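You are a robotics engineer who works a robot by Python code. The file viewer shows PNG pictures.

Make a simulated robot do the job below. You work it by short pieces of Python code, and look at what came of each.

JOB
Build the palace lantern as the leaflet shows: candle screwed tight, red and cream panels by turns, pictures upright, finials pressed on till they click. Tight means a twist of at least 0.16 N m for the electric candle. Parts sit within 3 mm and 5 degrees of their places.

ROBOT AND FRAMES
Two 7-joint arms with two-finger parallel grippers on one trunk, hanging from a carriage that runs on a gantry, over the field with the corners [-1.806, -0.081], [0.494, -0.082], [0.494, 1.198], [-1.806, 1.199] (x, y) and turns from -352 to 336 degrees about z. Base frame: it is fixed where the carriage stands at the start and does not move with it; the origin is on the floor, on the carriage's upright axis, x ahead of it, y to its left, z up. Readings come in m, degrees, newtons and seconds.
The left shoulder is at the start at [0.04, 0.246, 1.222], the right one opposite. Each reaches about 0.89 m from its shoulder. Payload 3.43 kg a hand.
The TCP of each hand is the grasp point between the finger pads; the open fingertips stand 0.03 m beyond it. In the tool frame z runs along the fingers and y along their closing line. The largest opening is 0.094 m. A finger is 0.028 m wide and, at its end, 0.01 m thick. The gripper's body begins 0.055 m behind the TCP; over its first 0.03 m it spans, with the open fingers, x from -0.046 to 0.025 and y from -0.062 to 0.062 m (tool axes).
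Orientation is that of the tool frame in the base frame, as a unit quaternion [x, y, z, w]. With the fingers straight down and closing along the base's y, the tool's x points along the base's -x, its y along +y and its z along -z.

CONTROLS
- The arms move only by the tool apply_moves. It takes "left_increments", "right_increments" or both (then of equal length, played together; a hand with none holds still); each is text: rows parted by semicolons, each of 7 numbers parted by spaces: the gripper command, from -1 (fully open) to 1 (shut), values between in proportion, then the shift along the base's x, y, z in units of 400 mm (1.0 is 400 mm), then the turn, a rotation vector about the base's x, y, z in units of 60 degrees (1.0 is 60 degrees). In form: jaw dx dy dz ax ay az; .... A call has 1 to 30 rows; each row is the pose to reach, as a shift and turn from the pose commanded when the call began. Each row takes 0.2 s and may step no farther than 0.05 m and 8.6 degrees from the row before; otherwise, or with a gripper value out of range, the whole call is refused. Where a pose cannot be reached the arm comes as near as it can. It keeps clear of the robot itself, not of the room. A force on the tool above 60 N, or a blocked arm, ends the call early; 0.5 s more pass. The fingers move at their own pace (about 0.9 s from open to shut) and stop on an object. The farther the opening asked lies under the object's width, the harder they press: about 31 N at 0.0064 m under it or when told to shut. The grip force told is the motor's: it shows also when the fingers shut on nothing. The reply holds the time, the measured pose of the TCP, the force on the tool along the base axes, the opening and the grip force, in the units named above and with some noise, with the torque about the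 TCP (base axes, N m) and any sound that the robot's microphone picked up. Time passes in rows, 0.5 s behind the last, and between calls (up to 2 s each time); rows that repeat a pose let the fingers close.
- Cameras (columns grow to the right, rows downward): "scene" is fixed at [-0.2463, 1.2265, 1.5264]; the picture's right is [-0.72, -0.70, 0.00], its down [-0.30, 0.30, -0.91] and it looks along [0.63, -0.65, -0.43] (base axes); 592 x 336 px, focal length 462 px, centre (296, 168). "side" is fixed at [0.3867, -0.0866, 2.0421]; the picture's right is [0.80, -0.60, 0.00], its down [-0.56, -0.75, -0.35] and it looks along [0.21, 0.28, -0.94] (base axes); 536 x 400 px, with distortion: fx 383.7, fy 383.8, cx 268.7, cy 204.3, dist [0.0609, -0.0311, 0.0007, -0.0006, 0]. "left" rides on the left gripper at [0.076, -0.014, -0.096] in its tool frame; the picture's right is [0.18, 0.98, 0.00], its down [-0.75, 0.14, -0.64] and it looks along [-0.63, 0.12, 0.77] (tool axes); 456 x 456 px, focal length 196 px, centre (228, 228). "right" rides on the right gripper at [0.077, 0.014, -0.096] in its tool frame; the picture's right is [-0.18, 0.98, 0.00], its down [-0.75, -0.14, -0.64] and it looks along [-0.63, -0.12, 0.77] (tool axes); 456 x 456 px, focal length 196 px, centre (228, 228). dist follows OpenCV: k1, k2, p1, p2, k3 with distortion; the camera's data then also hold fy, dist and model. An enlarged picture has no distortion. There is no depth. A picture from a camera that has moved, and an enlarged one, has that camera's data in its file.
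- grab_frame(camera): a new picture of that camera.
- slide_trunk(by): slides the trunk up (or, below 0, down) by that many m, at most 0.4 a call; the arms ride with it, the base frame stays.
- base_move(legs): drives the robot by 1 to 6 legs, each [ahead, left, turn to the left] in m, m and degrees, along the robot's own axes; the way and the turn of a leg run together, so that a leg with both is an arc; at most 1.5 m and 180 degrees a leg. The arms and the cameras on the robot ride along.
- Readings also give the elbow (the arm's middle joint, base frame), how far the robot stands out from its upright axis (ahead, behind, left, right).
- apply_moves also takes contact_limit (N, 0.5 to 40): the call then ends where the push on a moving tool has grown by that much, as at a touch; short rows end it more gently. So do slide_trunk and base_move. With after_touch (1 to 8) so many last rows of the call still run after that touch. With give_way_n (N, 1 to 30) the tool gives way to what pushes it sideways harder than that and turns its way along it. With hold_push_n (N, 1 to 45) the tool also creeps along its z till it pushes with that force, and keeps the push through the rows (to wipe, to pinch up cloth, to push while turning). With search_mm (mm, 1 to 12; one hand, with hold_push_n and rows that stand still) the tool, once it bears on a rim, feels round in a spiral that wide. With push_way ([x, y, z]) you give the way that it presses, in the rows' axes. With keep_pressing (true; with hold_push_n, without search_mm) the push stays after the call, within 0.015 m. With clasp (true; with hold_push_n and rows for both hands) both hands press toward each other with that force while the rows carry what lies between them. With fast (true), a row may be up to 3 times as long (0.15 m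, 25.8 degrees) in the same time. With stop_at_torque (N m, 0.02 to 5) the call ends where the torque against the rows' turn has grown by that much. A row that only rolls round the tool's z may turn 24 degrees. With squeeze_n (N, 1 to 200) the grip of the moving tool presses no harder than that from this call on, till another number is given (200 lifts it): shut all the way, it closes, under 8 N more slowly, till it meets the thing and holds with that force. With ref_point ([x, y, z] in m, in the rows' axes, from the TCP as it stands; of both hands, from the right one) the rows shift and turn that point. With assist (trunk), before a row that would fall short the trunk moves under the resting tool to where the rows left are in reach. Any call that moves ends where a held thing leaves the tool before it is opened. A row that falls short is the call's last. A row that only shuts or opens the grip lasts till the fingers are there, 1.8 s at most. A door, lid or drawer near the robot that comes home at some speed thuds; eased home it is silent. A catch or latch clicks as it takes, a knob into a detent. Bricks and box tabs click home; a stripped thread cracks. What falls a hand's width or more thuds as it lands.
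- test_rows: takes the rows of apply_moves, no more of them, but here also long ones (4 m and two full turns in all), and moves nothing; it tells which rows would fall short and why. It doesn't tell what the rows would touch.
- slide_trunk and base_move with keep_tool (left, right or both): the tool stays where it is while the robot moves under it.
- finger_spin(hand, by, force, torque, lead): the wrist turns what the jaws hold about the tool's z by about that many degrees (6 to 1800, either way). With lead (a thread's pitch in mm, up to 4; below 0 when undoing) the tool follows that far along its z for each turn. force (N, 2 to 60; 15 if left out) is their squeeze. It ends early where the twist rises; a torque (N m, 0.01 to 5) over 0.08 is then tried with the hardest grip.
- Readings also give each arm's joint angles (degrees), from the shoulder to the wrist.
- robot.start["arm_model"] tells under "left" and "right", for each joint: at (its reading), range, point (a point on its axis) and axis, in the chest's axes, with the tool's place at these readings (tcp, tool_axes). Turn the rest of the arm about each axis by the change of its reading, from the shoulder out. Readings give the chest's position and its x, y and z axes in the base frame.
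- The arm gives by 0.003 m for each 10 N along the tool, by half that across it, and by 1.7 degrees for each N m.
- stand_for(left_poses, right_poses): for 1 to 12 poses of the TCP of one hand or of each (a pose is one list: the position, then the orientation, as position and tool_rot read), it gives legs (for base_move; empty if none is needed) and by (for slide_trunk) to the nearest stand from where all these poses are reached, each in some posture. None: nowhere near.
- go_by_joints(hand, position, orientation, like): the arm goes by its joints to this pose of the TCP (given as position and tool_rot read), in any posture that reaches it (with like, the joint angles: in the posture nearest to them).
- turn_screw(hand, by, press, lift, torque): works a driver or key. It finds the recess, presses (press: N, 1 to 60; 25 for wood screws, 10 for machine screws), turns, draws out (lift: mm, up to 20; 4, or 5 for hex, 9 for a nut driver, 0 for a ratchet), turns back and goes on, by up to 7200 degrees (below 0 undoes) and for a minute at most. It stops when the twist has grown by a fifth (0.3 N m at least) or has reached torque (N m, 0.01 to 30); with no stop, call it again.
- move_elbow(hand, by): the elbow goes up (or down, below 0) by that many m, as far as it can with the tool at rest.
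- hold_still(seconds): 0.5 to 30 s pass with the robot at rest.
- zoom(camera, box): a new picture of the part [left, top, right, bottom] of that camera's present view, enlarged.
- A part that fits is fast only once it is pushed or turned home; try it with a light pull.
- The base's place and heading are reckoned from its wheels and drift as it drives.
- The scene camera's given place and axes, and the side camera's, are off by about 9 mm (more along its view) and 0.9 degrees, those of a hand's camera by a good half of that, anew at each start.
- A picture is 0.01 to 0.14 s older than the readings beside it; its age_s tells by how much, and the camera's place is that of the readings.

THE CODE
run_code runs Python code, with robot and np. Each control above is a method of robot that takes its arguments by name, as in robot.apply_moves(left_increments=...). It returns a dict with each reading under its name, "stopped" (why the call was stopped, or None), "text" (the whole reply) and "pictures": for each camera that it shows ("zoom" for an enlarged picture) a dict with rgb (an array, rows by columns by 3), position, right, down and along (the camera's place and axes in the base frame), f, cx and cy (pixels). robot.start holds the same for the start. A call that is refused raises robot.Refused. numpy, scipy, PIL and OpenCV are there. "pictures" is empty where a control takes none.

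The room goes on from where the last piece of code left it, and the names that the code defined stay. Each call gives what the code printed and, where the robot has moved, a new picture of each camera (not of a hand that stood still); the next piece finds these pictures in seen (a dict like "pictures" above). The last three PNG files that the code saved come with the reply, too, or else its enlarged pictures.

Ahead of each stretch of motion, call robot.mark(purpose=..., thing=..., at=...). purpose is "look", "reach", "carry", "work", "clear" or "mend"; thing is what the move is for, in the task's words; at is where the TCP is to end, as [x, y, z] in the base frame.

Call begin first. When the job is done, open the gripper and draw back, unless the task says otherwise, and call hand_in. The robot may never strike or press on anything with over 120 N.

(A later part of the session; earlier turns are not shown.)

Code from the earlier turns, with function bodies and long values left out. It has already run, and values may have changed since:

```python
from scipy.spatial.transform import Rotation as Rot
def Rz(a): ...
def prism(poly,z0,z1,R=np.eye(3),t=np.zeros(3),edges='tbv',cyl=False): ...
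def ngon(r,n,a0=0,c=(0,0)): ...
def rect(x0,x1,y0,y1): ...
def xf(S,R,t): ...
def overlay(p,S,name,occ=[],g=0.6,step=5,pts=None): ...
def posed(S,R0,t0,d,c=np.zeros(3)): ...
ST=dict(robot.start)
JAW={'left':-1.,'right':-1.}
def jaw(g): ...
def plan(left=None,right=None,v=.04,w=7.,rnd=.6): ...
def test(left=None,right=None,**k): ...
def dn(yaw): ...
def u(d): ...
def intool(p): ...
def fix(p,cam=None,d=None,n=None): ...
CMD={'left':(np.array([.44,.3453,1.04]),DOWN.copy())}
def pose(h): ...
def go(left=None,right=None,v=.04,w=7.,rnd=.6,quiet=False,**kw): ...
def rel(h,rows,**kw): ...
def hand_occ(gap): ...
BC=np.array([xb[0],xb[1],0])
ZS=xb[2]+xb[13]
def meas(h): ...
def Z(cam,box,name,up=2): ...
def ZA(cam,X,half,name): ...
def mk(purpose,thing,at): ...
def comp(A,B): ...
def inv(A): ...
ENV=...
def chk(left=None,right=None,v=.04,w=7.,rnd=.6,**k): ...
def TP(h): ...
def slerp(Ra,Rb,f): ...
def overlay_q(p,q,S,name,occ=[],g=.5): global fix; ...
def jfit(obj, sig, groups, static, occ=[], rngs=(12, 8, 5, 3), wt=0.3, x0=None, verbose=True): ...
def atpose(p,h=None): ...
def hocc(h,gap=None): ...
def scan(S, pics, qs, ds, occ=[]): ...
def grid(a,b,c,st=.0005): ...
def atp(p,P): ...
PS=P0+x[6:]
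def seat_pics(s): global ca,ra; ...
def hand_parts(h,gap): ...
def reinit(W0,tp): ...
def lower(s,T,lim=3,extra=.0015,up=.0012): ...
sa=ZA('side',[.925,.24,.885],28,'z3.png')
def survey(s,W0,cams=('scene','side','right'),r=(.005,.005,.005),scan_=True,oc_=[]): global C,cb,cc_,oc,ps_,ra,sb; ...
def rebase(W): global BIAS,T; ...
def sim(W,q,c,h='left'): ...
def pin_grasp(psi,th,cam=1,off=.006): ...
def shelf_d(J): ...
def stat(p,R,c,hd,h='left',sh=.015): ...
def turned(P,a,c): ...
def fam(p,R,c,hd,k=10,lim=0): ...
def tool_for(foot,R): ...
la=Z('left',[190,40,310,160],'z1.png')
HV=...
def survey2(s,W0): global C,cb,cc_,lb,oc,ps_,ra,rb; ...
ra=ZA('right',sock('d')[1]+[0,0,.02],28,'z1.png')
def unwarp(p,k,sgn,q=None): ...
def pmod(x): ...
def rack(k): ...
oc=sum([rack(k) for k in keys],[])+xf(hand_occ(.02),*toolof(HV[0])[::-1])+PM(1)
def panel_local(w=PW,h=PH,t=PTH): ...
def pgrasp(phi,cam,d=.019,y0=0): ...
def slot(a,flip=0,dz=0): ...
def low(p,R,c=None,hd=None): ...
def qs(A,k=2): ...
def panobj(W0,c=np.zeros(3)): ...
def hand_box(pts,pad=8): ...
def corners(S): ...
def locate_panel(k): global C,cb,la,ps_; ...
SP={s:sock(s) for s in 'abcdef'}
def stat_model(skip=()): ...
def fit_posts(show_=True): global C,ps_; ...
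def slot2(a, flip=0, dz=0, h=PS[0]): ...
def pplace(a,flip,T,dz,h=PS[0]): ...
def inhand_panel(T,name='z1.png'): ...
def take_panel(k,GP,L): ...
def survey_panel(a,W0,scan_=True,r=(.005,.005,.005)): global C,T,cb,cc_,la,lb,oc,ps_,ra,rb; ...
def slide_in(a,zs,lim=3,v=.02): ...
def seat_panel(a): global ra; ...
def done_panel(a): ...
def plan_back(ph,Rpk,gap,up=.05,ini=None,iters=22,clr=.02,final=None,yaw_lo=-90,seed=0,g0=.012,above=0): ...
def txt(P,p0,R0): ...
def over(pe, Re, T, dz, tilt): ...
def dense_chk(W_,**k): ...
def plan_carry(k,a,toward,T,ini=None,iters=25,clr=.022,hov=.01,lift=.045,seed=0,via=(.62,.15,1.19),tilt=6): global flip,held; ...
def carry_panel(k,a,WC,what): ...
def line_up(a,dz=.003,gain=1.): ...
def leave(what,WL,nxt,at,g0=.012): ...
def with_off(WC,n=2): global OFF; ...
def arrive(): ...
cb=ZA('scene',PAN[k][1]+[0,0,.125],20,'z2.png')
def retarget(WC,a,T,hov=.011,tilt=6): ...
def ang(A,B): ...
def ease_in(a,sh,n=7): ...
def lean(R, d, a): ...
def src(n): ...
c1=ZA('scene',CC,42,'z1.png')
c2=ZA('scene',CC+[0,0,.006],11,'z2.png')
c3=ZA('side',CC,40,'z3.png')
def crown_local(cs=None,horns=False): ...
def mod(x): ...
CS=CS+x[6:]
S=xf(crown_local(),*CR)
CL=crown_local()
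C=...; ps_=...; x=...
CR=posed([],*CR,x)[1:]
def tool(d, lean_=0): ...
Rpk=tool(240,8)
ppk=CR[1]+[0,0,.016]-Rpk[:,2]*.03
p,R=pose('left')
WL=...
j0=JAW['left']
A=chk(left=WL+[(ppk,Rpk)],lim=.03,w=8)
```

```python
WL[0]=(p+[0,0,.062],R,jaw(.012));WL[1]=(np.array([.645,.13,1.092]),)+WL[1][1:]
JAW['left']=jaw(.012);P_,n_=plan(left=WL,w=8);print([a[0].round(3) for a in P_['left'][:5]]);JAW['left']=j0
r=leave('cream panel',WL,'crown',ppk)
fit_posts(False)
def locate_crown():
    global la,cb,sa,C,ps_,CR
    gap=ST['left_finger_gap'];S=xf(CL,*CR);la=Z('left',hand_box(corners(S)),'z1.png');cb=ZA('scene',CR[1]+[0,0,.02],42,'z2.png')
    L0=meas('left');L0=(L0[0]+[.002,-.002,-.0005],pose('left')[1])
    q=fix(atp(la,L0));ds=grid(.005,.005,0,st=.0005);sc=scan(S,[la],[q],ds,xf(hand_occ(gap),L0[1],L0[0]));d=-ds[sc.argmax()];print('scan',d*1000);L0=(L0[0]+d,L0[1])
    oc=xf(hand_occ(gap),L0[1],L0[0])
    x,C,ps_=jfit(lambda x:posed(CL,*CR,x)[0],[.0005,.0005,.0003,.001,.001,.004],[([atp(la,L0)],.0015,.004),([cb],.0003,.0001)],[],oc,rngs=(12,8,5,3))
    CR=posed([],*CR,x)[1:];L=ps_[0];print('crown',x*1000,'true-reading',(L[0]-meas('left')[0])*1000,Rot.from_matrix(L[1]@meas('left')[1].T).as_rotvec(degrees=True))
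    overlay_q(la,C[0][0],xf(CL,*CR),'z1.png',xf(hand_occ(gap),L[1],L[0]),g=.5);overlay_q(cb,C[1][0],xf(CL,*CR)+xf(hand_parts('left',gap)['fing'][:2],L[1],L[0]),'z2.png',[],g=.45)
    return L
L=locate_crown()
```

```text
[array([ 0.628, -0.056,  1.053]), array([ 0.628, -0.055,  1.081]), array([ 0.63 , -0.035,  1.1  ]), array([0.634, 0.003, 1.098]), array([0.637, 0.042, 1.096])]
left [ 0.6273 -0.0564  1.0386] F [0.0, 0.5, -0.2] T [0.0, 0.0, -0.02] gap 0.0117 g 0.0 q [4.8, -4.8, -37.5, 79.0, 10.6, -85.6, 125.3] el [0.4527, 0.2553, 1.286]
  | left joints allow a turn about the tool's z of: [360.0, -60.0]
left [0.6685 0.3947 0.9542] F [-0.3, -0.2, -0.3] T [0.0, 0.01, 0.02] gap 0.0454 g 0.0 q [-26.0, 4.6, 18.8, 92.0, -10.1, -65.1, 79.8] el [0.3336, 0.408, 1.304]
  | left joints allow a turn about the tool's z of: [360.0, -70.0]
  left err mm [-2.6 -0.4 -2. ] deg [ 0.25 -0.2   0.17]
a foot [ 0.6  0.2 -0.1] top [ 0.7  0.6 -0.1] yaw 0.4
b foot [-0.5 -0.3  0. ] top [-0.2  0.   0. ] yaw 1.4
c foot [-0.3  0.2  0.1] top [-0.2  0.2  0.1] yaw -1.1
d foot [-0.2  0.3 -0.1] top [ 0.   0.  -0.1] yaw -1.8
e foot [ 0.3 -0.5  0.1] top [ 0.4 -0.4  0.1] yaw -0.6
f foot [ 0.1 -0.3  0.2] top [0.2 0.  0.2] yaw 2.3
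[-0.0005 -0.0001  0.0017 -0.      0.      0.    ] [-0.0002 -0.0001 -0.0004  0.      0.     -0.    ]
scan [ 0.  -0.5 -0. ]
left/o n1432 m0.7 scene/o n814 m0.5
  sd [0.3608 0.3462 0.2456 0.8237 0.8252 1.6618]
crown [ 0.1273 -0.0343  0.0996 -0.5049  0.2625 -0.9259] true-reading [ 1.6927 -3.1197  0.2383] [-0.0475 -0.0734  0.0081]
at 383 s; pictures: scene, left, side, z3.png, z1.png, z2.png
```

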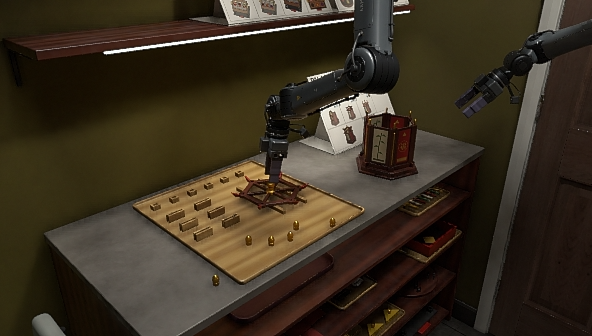

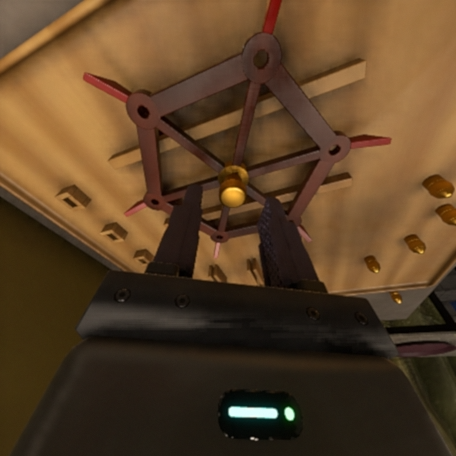

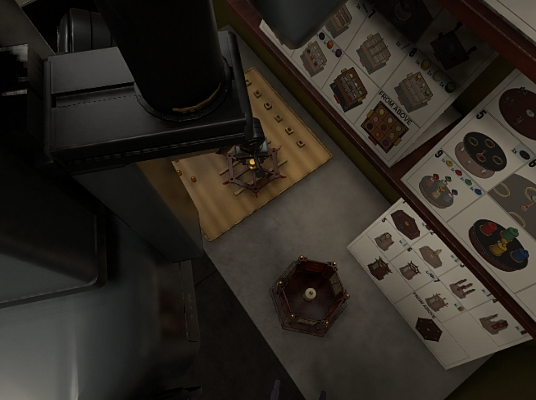

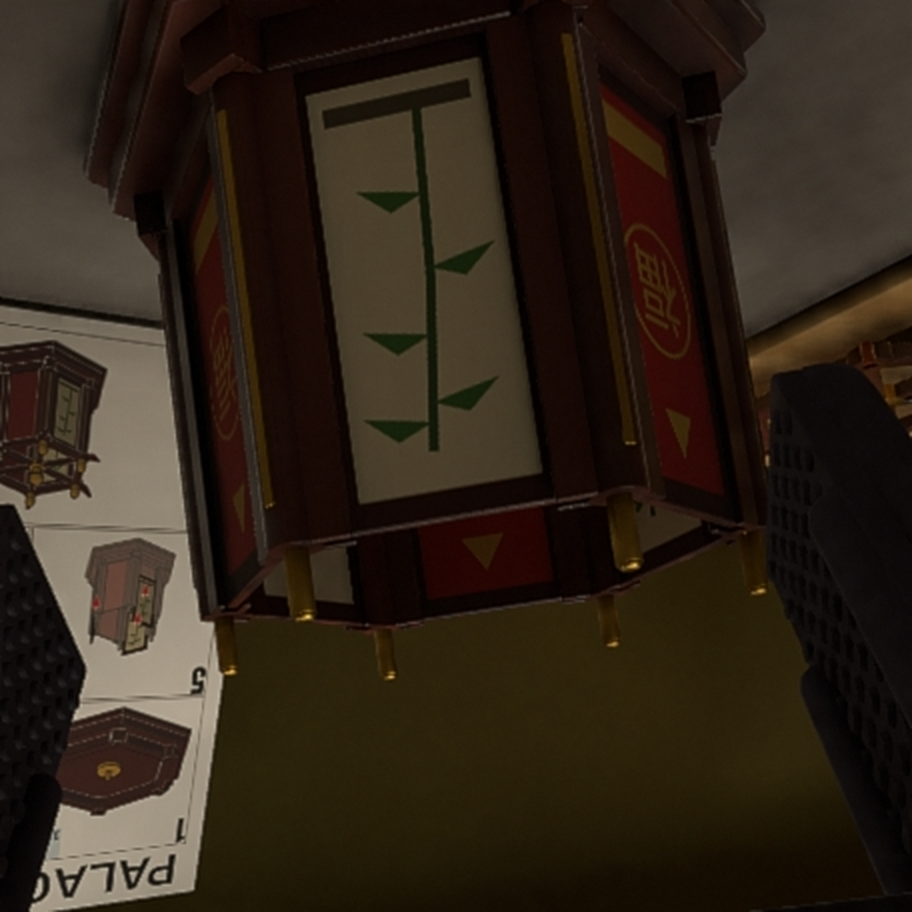

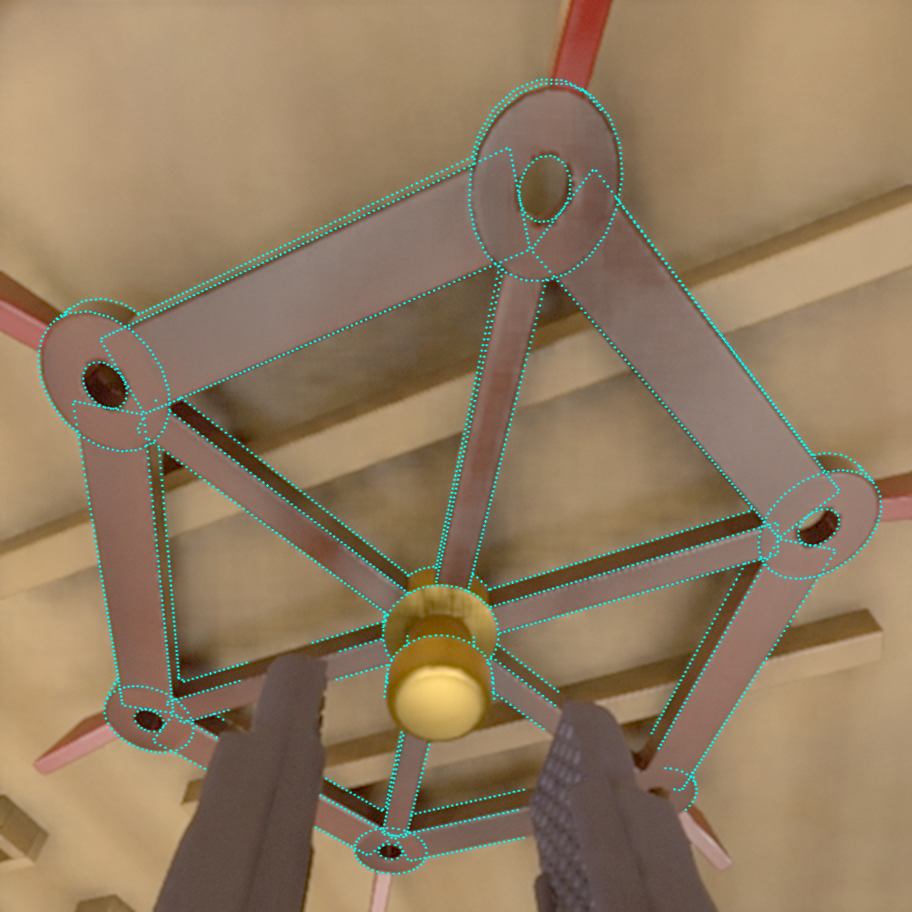

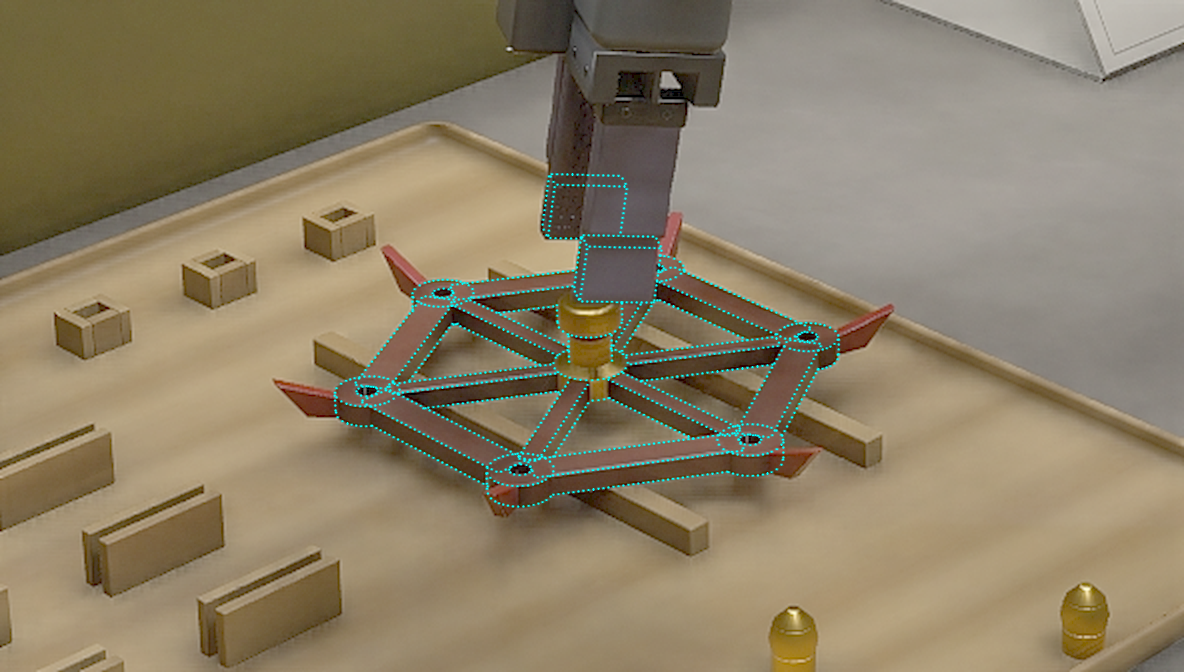

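```python
CMD['left']=L;ppk=CR[1]+[0,0,.0305]-Rpk[:,2]*.0155
r=go(left=[(ppk+[0,0,.022],Rpk,jaw(.038)),(ppk,Rpk,jaw(.036))],v=.012)
def inhand_crown(T,name='z1.png'):
    gap=ST['left_finger_gap'];la=Z('left',[40,0,400,300],name) if False else Z('left',hand_box(corners(xf(CL,*comp(TP('left'),T)))),name);I=[intool(la)]
    ds=grid(.003,.003,.003,st=.0005);sc=scan(xf(CL,*T),I,[fix(I[0])],ds,hand_occ(gap));T=(T[0],T[1]+ds[sc.argmax()]);c=np.array([0,0,.0305])
    x,C,_=jfit(lambda x:posed(CL,*T,x,c)[0],[.001]*3+[.01,.01,.01],[(I,0,0)],[],hand_occ(gap),rngs=(10,7,5,3));T=posed([],*T,x,c)[1:]
    overlay(I[0],xf(CL,*T),name,hand_occ(gap),g=.5);print('knob head in tool',(T[1]+T[0]@c)*1000,'axis',T[0][:,2].round(4),'x',T[0][:,0].round(4));return T
T0=comp(inv((Rpk,ppk)),CR);print('planned',(T0[1]+T0[0]@[0,0,.0305])*1000,T0[0][:,2].round(4),T0[0][:,0].round(4))
T=inhand_crown(T0);cb=ZA('scene',CR[1]+[0,0,.03],16,'z2.png')
```

```text
left [0.6689 0.4001 0.9219] F [0.1, 0.5, 0.1] T [-0.03, 0.02, -0.02] gap 0.037 g 0.0 q [-23.2, 6.3, 17.9, 83.7, -10.1, -60.1, 80.3] el [0.3498, 0.41, 1.3001]
  | left joints allow a turn about the tool's z of: [360.0, -80.0]
  left err mm [-3.3  3.2  0.4] deg [-0.08  0.13  0.28]
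planned [-0.0232  0.0039 15.5033] [-0.1399  0.0001 -0.9902] [-0.5001 -0.8631  0.0706]
left/o n1367 m0.7
  sd [0.0445 0.0603 0.0771 1.5616 1.4376 0.721 ]
knob head in tool [ 0.5574 -0.9288 16.6406] axis [-0.1362 -0.0017 -0.9907] x [-0.4972 -0.8648  0.0698]
at 384 s; pictures: scene, left, side, z1.png, z2.png
```

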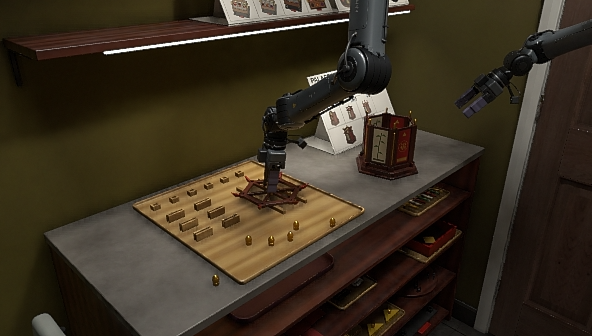

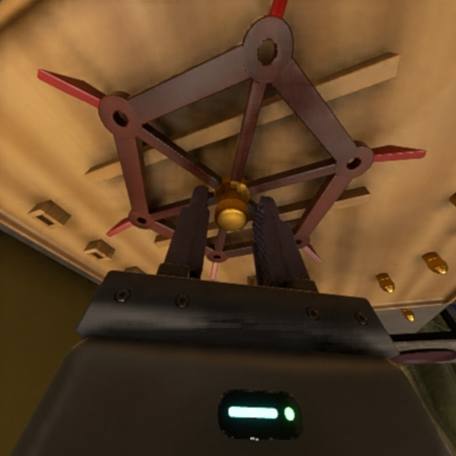

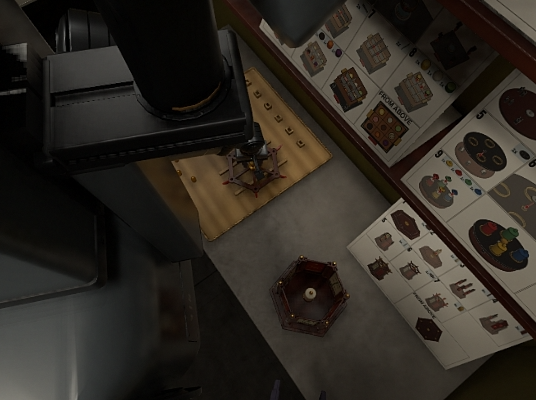

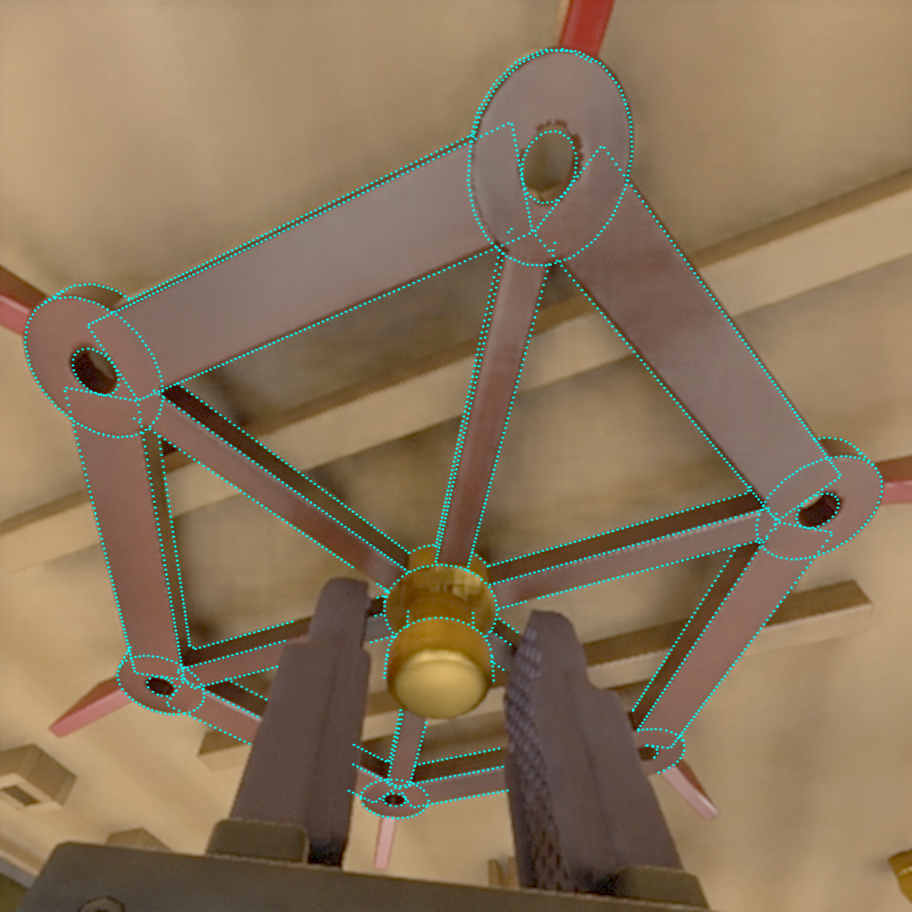

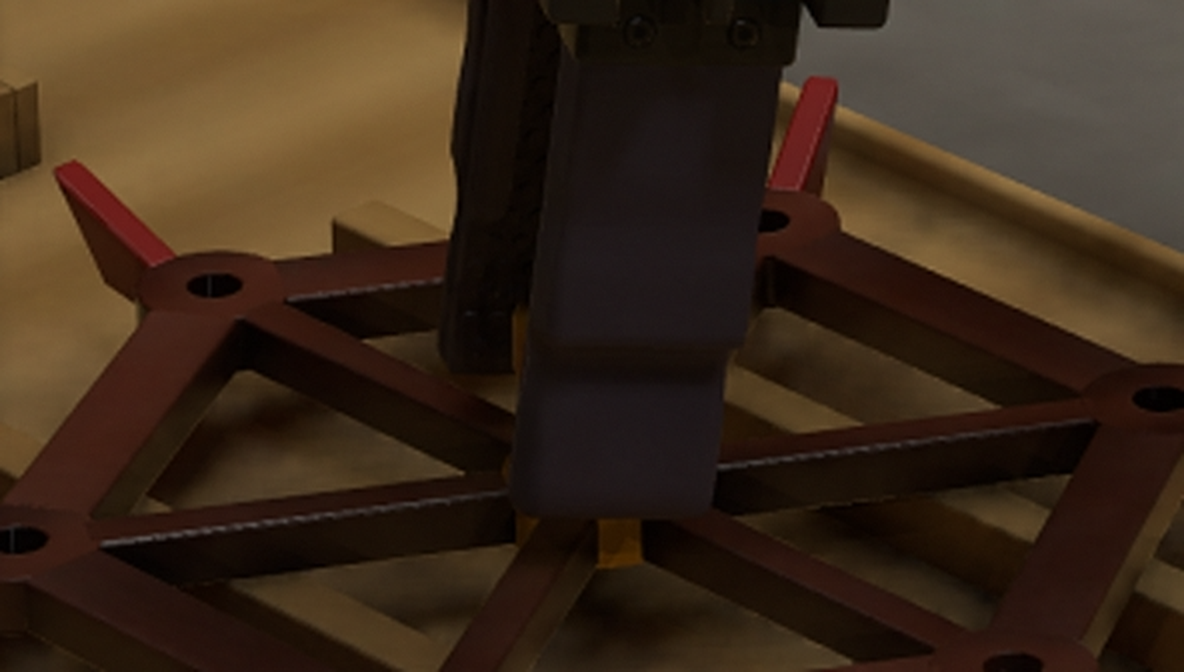

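```python
r=rel('left',[(1,)],squeeze_n=34)
T=inhand_crown((T[0],T[1]+[0,.0009,0]))
def pins():return np.array([SP[s][1]+SP[s][0][:,2]*(PS[0]+PS[9]) for s in 'bafedc'])
def crown_goal(dz=0,k=-1):
    P=pins();c=P[:,:2].mean(0);a=np.mean([(np.degrees(np.arctan2(*(P[i,:2]-c)[::-1]))-60*i+180)%360-180 for i in range(6)])
    return Rz(np.radians(a+60*k)),np.r_[c,ZS+PS[0]+dz]
G=crown_goal();print(G[1],Rot.from_matrix(G[0]).as_rotvec(degrees=True),PS*1000)
print(((pins()-np.array([G[1]+crown_goal(k=0)[0]@u(60*i)*.085 for i in range(6)]))*1000).round(1))
def cplace(dz):R,t=comp(crown_goal(dz),inv(T));return t,R
p,R=pose('left');pe,Re=cplace(PS[9]+.009);held=xf(crown_local(horns=True),*T)
WC=[(p+[0,0,.035],R),(np.array([.635,.29,1.06]),slerp(R,Re,.25)),(np.array([.585,.14,1.128]),slerp(R,Re,.65)),(pe+[0,.01,.028],Re),(pe,Re)]
A=dense_chk(WC,held=held,lim=.04,skip=('crown',));qs(A,6);test(left=WC+[cplace(0)],w=7.5)
```

```text
left [0.6693 0.4001 0.9222] F [0.3, 0.4, 0.6] T [-0.02, 0.07, -0.03] gap 0.0232 g 31.0 q [-23.2, 6.3, 17.9, 83.7, -10.1, -60.1, 80.3] el [0.3498, 0.41, 1.3001]
  | left joints allow a turn about the tool's z of: [360.0, -80.0]
left/o n1365 m0.7
  sd [0.0466 0.0619 0.0756 1.5052 1.3694 0.7014]
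knob head in tool [ 0.8989  0.1942 16.5973] axis [-0.1392  0.0004 -0.9903] x [-0.4959 -0.8656  0.0693]
[ 0.556  -0.0377  1.0288] [  0.       0.     -46.8494] [130.6083   7.6     15.6998   5.5037   2.6388   5.9      4.      13.6116   3.0066  18.4   ]
[[-0.3 -0.  18.4]
 [ 0.5  0.5 18.3]
 [-0.  -0.1 18.6]
 [ 0.3 -0.5 18.5]
 [-0.1 -0.1 18.3]
 [-0.3  0.1 18.5]]
left n 51 ik err 0.0002 min margin 14 q end [  4.   5. -52.  99. -13. -97. 103.] el [0.47 0.31 1.28]
   clear: held-Sf 9.8@50, held-Se 9.9@50, held-Sc 9.9@50, held-Sb 9.9@50, held-Sa 10.0@50, held-Sd 10.0@50, held-rim 15.4@0, held-tray 15.9@0, held-table 19.2@0, held-W43 29.2@50, held-W103 29.2@50, held-W163 29.2@50, held-W283 29.2@50, held-W223 29.2@50, held-W343 29.2@50, fing-tray 31.3@0, fing-table 34.6@0
[[ -24    6   18   87  -11  -62   80]
 [ -29    4   16  100  -11  -70   81]
 [ -33    7    7  111   -8  -77   82]
 [ -32   14   -6  119   -5  -84   87]
 [ -26   21  -21  123   -5  -91   94]
 [ -17   20  -33  122   -8  -98   99]
 [  -7   15  -43  115  -11 -100  102]
 [   1    7  -49  106  -13 -101  102]
 [   4    5  -52   99  -13  -97  103]]
17 rows: every row is in reach
at 385 s; pictures: scene, left, side, z1.png
```

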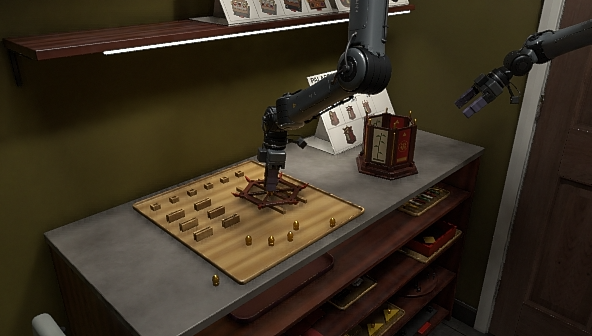

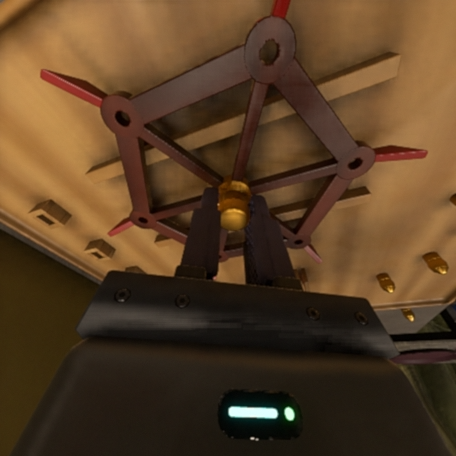

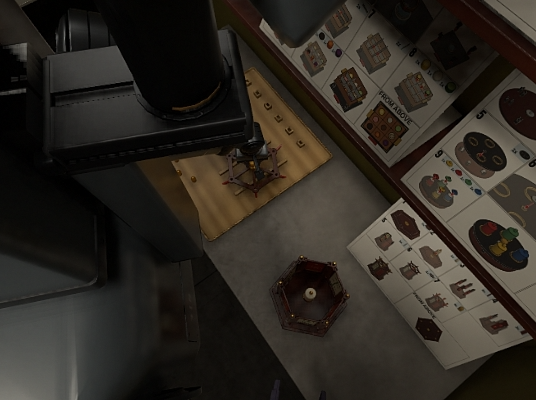

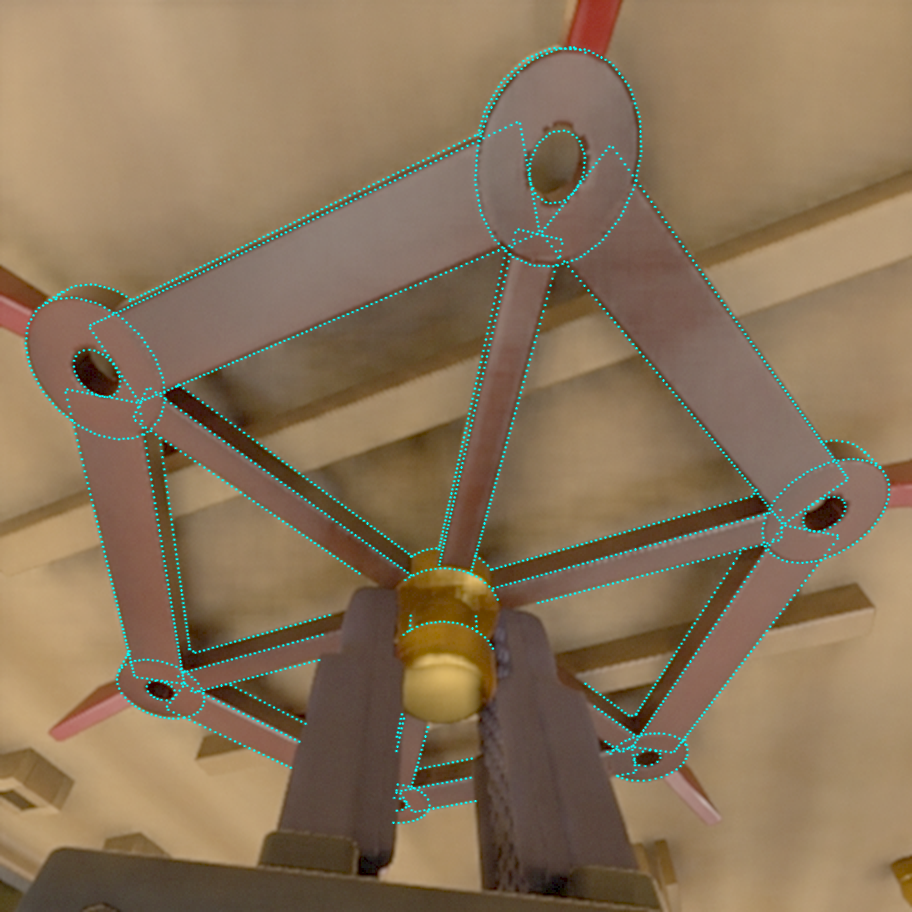

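```python
A=dense_chk(WC[:-1],held=held,lim=.04,skip=('crown',))
def survey_crown(W0,scan_=True,r=(.004,.004,.004)):
    global la,cb,ra,C,ps_,oc,T
    X=np.r_[BC[:2],1.045];S0=xf(CL,*W0);gap=ST['left_finger_gap']
    cb=ZA('scene',X,31,'z1.png');ra=ZA('right',X,72,'z1.png');la=Z('left',hand_box(corners(S0)),'z2.png')
    oc=hocc('left')+hocc('right');st=stat_model()
    if scan_:
        pics=[cb,atpose(ra)];Q=[fix(p) for p in pics];ds=grid(*r,st=.0005);sc=scan(S0,pics,Q,ds,oc+st);d=ds[sc.argmax()];print('scan',d*1000);W0=(W0[0],W0[1]+d)
    L0=comp(W0,inv(T))[::-1]
    G=[([cb],.0008,.0002),([atpose(ra)],.0005,.0015),([atp(la,L0)],.002,.005)]
    x,C,ps_=jfit(lambda x:posed(CL,*W0,x)[0],[.002]*3+[.015,.015,.015],G,st,oc,rngs=(10,7,5,3,3))
    W=posed([],*W0,x)[1:];Rs,ts=crown_goal(0);print('crown vs goal mm',(W[1]-ts)*1000,'over pin tops',(W[1][2]-ts[2]-PS[9])*1000,'rot',Rot.from_matrix(W[0]@Rs.T).as_rotvec(degrees=True))
    H=np.array([W[1]+W[0]@u(60*(i+1))*.085 for i in range(6)]);print('hole-pin (b a f e d c)',((H-pins())*1000).round(1).tolist())
    S=xf(CL,*W)+st;overlay_q(ra,C[1][0],S,'z1.png',oc,g=.45);overlay_q(la,C[2][0],S,'z2.png',oc,g=.45);overlay_q(cb,C[0][0],S,'z3.png',oc,g=.45)
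    L=ps_[2];print('left true-reading',(L[0]-meas('left')[0])*1000,Rot.from_matrix(L[1]@meas('left')[1].T).as_rotvec(degrees=True));CMD['left']=L;T=comp(inv(TP('left')),W)
    return W
BL=np.array([.0007,-.0003,.001])
WC=with_off(WC);ENV.pop('crown');mk('carry','crown',cplace(0)[0]);r=go(left=WC,w=7,v=.035)
W0=arrive();T=inhand_crown(T)
W=survey_crown(comp(TP('left'),T))
```

```text
left n 48 ik err 0.0002 min margin 14 q end [   2.    6.  -50.  104.  -13. -101.  102.] el [0.46 0.32 1.28]
   clear: held-rim 15.4@0, held-tray 15.9@0, held-table 19.2@0, held-Sa 21.9@28, fing-tray 31.4@0, fing-table 34.7@0, held-Sf 34.9@33, held-Sb 36.1@36, held-W43 36.1@27, held-Sd 36.8@39, held-Se 37.1@41, held-Sc 37.3@42, held-W103 37.4@27
OFF [ 2.2298 -2.9384 -1.7447]
left [ 0.5565 -0.0403  1.1028] F [-0.1, 0.0, -1.1] T [0.01, 0.01, -0.02] gap 0.0232 g 31.4 q [4.2, 5.8, -52.6, 98.4, -11.8, -96.6, 102.6] el [0.4674, 0.3111, 1.2814]
  | left joints allow a turn about the tool's z of: [140.0, -130.0]
  left err mm [-2.1  2.5  1.8] deg [-0.01 -0.2   0.25]
left/o n1344 m0.8
  sd [0.05   0.0635 0.0766 1.5758 1.3952 0.6955]
knob head in tool [ 1.0034  0.1471 16.5286] axis [-0.1392  0.0005 -0.9903] x [-0.496  -0.8655  0.0693]
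scan [ 1.5 -0.5 -0.5]
scene/o n881 m0.7 scene/s n1016 m0.9 right/o n814 m0.9 right/s n1508 m0.8 left/o n1318 m0.9 left/s n970 m0.7
  sd [0.0968 0.0961 0.068  0.7454 0.7334 1.1025]
crown vs goal mm [ 0.8479 -0.0858 26.8314] over pin tops 8.431390230354788 rot [-0.0119 -0.1863  0.2213]
hole-pin (b a f e d c) [[1.1, 0.3, 8.7], [0.0, -0.5, 8.6], [0.6, -0.3, 8.0], [0.6, 0.1, 8.1], [1.3, -0.1, 8.4], [1.4, 0.1, 8.5]]
left true-reading [ 0.8405  0.5673 -0.8222] [-0.079   0.1369 -0.0383]
at 389 s; pictures: scene, left, side, z1.png, z2.png, z3.png
```

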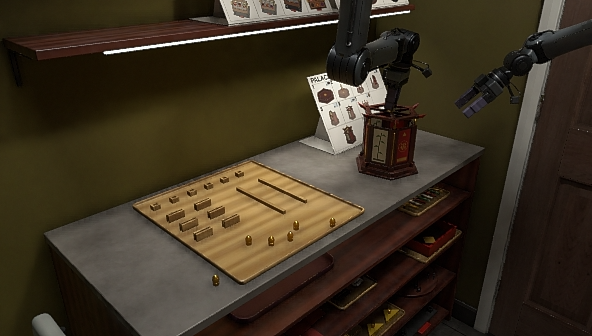

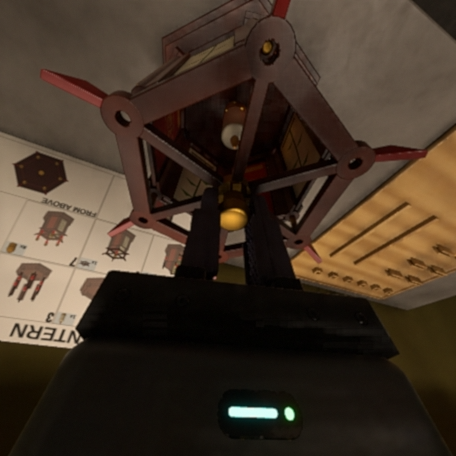

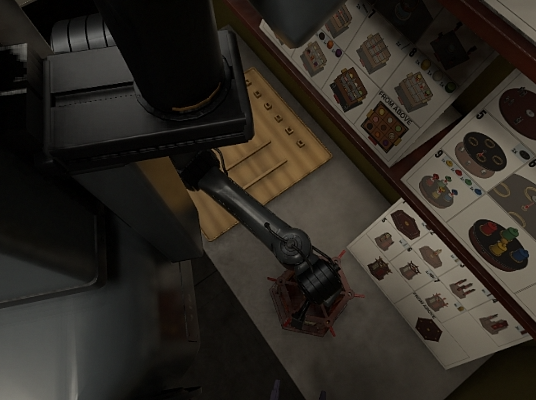

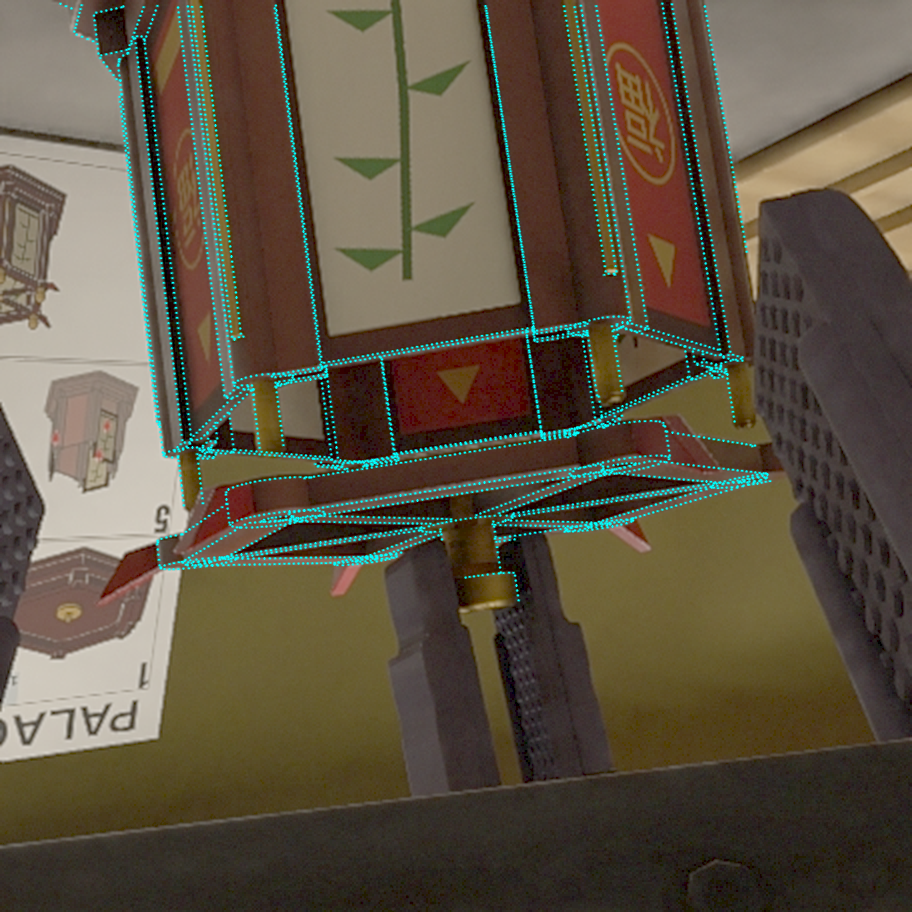

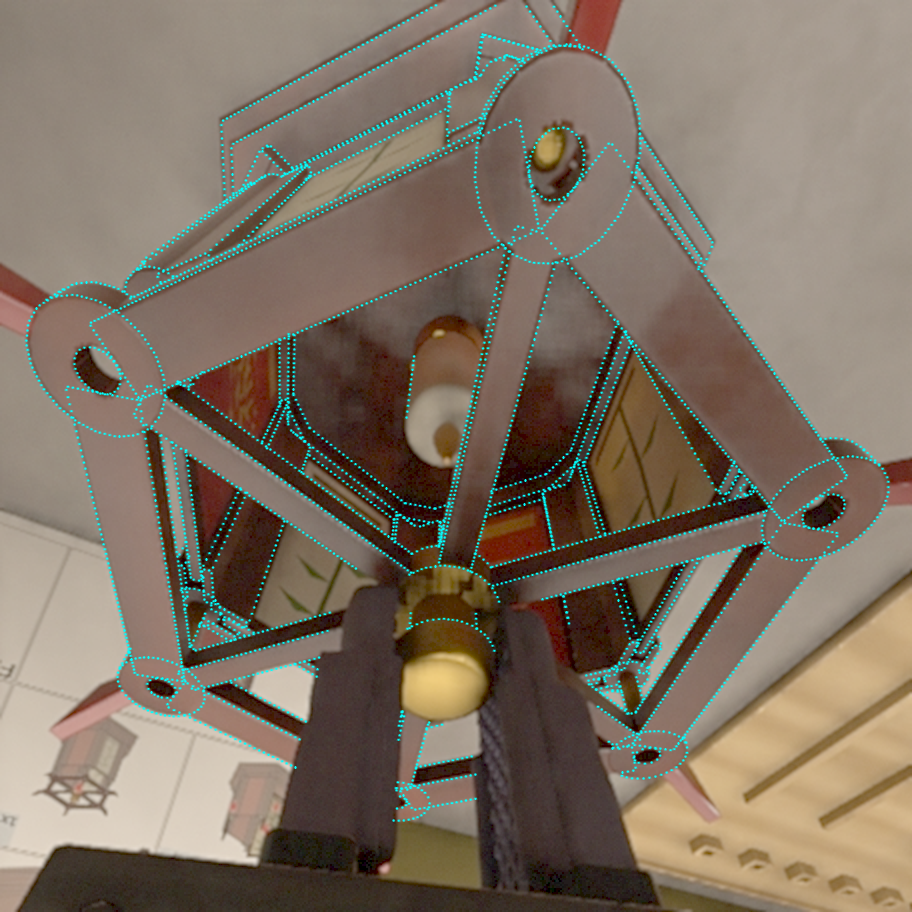

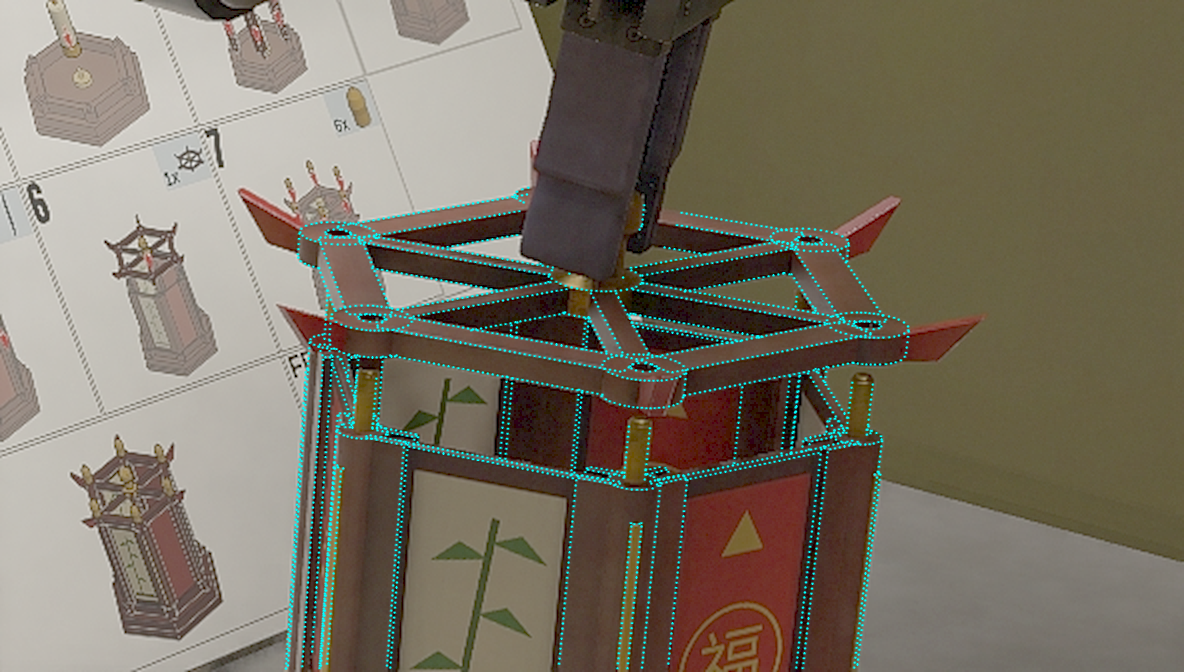

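```python
Rs,ts=crown_goal(PS[9]+.002);d=ts-W[1];d[:2]*=.7
r=rel('left',[(None,d*.5,[0,.08,-.1]),(None,d,[0,.15,-.2])])
W=survey_crown(comp(TP('left'),T),r=(.0025,)*3)
```

```text
left [ 0.5566 -0.0389  1.0957] F [0.0, 0.5, -1.9] T [0.04, -0.04, -0.02] gap 0.0232 g 31.4 q [4.3, 6.0, -52.9, 97.6, -11.6, -95.7, 102.9] el [0.4721, 0.3119, 1.2838]
  | left joints allow a turn about the tool's z of: [150.0, -130.0]
scan [0.5 0.  1. ]
scene/o n875 m0.7 scene/s n948 m0.9 right/o n779 m0.9 right/s n1313 m0.8 left/o n1340 m0.8 left/s n971 m0.8
  sd [0.0979 0.0959 0.0739 0.7631 0.733  1.1157]
crown vs goal mm [ 0.1417  0.3423 21.161 ] over pin tops 2.7610382711913544 rot [ 0.0148 -0.1648  0.2392]
hole-pin (b a f e d c) [[0.4, 0.7, 3.0], [-0.7, -0.1, 2.9], [-0.1, 0.2, 2.4], [-0.1, 0.5, 2.4], [0.6, 0.3, 2.7], [0.7, 0.5, 2.8]]
left true-reading [ 0.1397 -0.3418  0.5671] [-0.199   0.1545 -0.0321]
at 390 s; pictures: scene, left, side, z1.png, z2.png, z3.png
```

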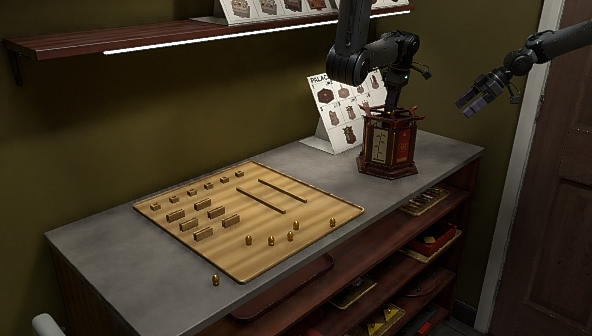

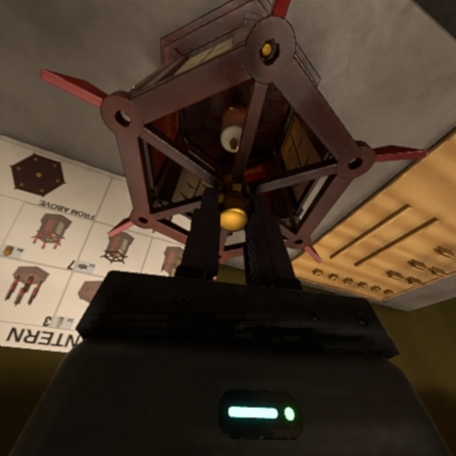

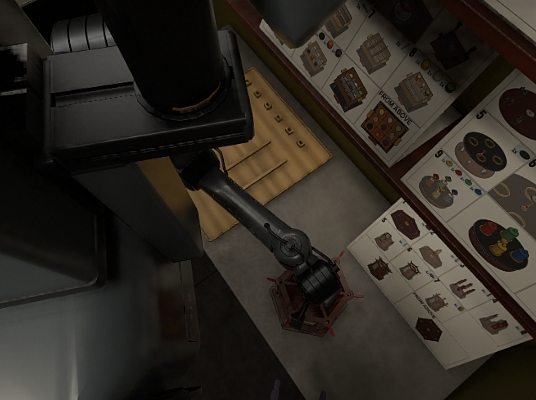

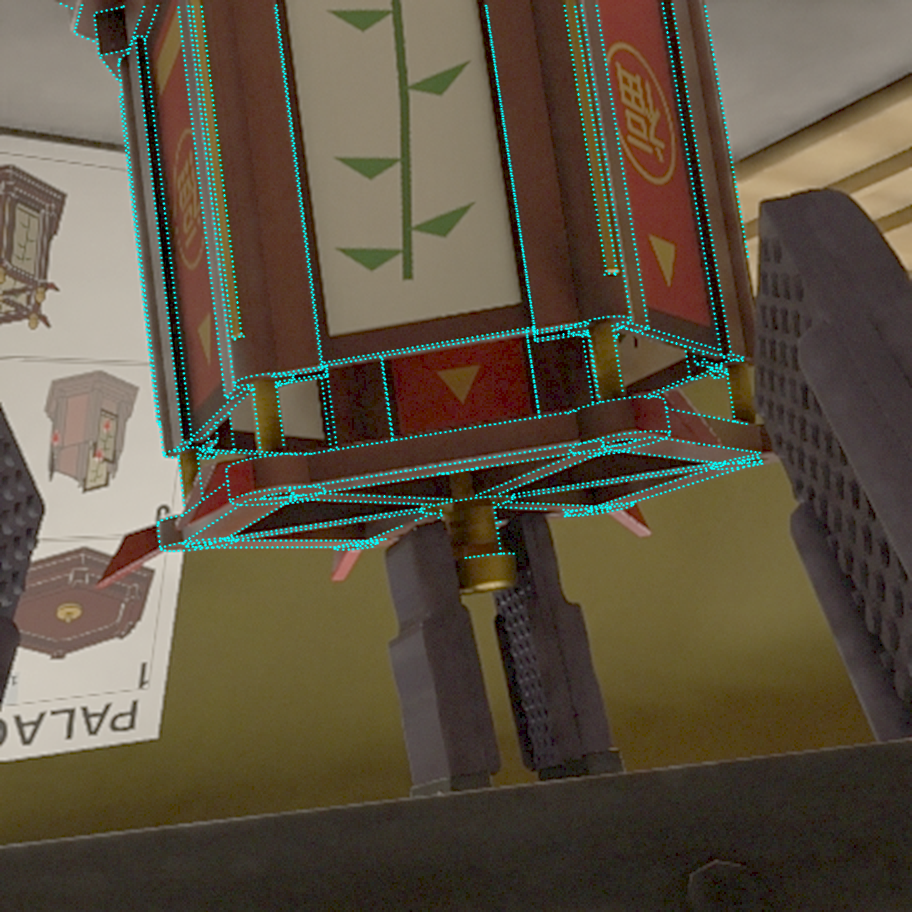

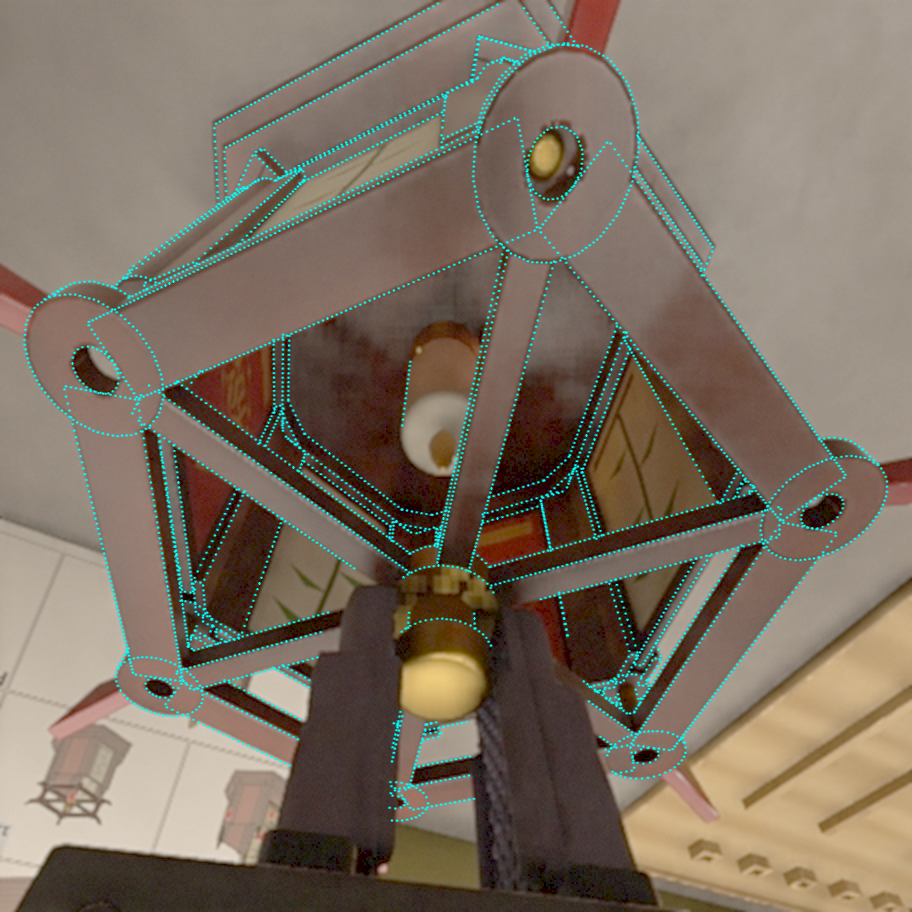

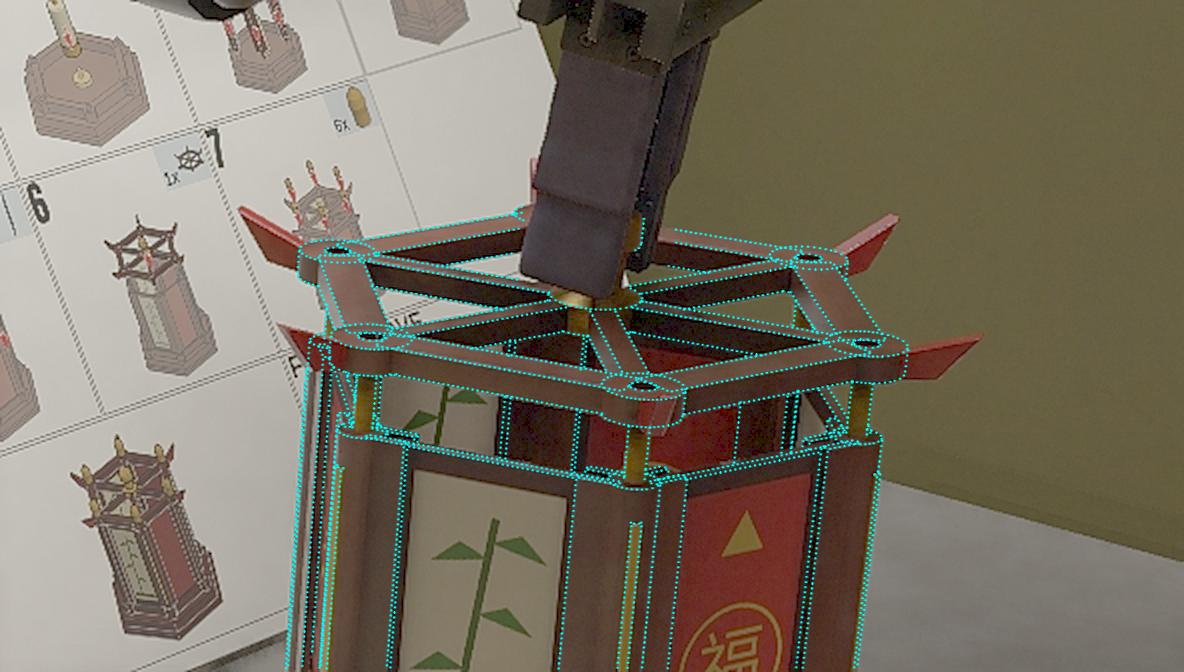

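```python
m0=meas('left')[0];c0=pose('left')
r=rel('left',[(None,[0,-.0002,-z_],[0,0,-.1]) for z_ in (.002,.0035,.005,.007,.011,.015,.018,.020,.0215,.023,.0245)],contact_limit=4)
d=meas('left')[0]-m0;print(d*1000)
if r['stopped']:CMD['left']=(c0[0]+[0,0,d[2]],c0[1])
W=survey_crown(comp(TP('left'),T),r=(.0025,)*3)
```

```text
STOPPED stopped in row 10 (left hand): the force on the tool changed by as much as was asked; the commanded pose now lies on the row's line, as far along as the tool got
left [ 0.5564 -0.0393  1.0758] F [0.7, -0.5, 0.4] T [-0.04, -0.04, -0.02] gap 0.0232 g 31.1 q [4.9, 6.3, -54.0, 94.3, -11.0, -92.5, 103.3] el [0.4737, 0.3146, 1.2815]
  | left joints allow a turn about the tool's z of: [330.0, -140.0]
  | stopped in row 10 (left hand): the force on the tool changed by as much as was asked; the commanded pose now lies on the row's line, as far along as the tool got
[ -0.2  -0.4 -19.9]
scan [ 1. -1.  0.]
scene/o n826 m0.8 scene/s n720 m1.1 right/o n752 m1.0 right/s n1042 m0.8 left/o n1322 m0.8 left/s n771 m0.7
  sd [0.0942 0.0966 0.1056 0.8411 0.8061 1.0992]
crown vs goal mm [0.6331 0.0708 1.147 ] over pin tops -17.252998484274848 rot [-0.0429 -0.0125  0.2467]
hole-pin (b a f e d c) [[0.9, 0.5, -17.3], [-0.2, -0.4, -17.2], [0.4, -0.1, -17.5], [0.4, 0.2, -17.4], [1.1, 0.0, -17.1], [1.2, 0.2, -17.3]]
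left true-reading [ 0.9255 -0.1975  0.4667] [-0.102   0.1839 -0.029 ]
at 393 s; pictures: scene, left, side, z1.png, z2.png, z3.png
```

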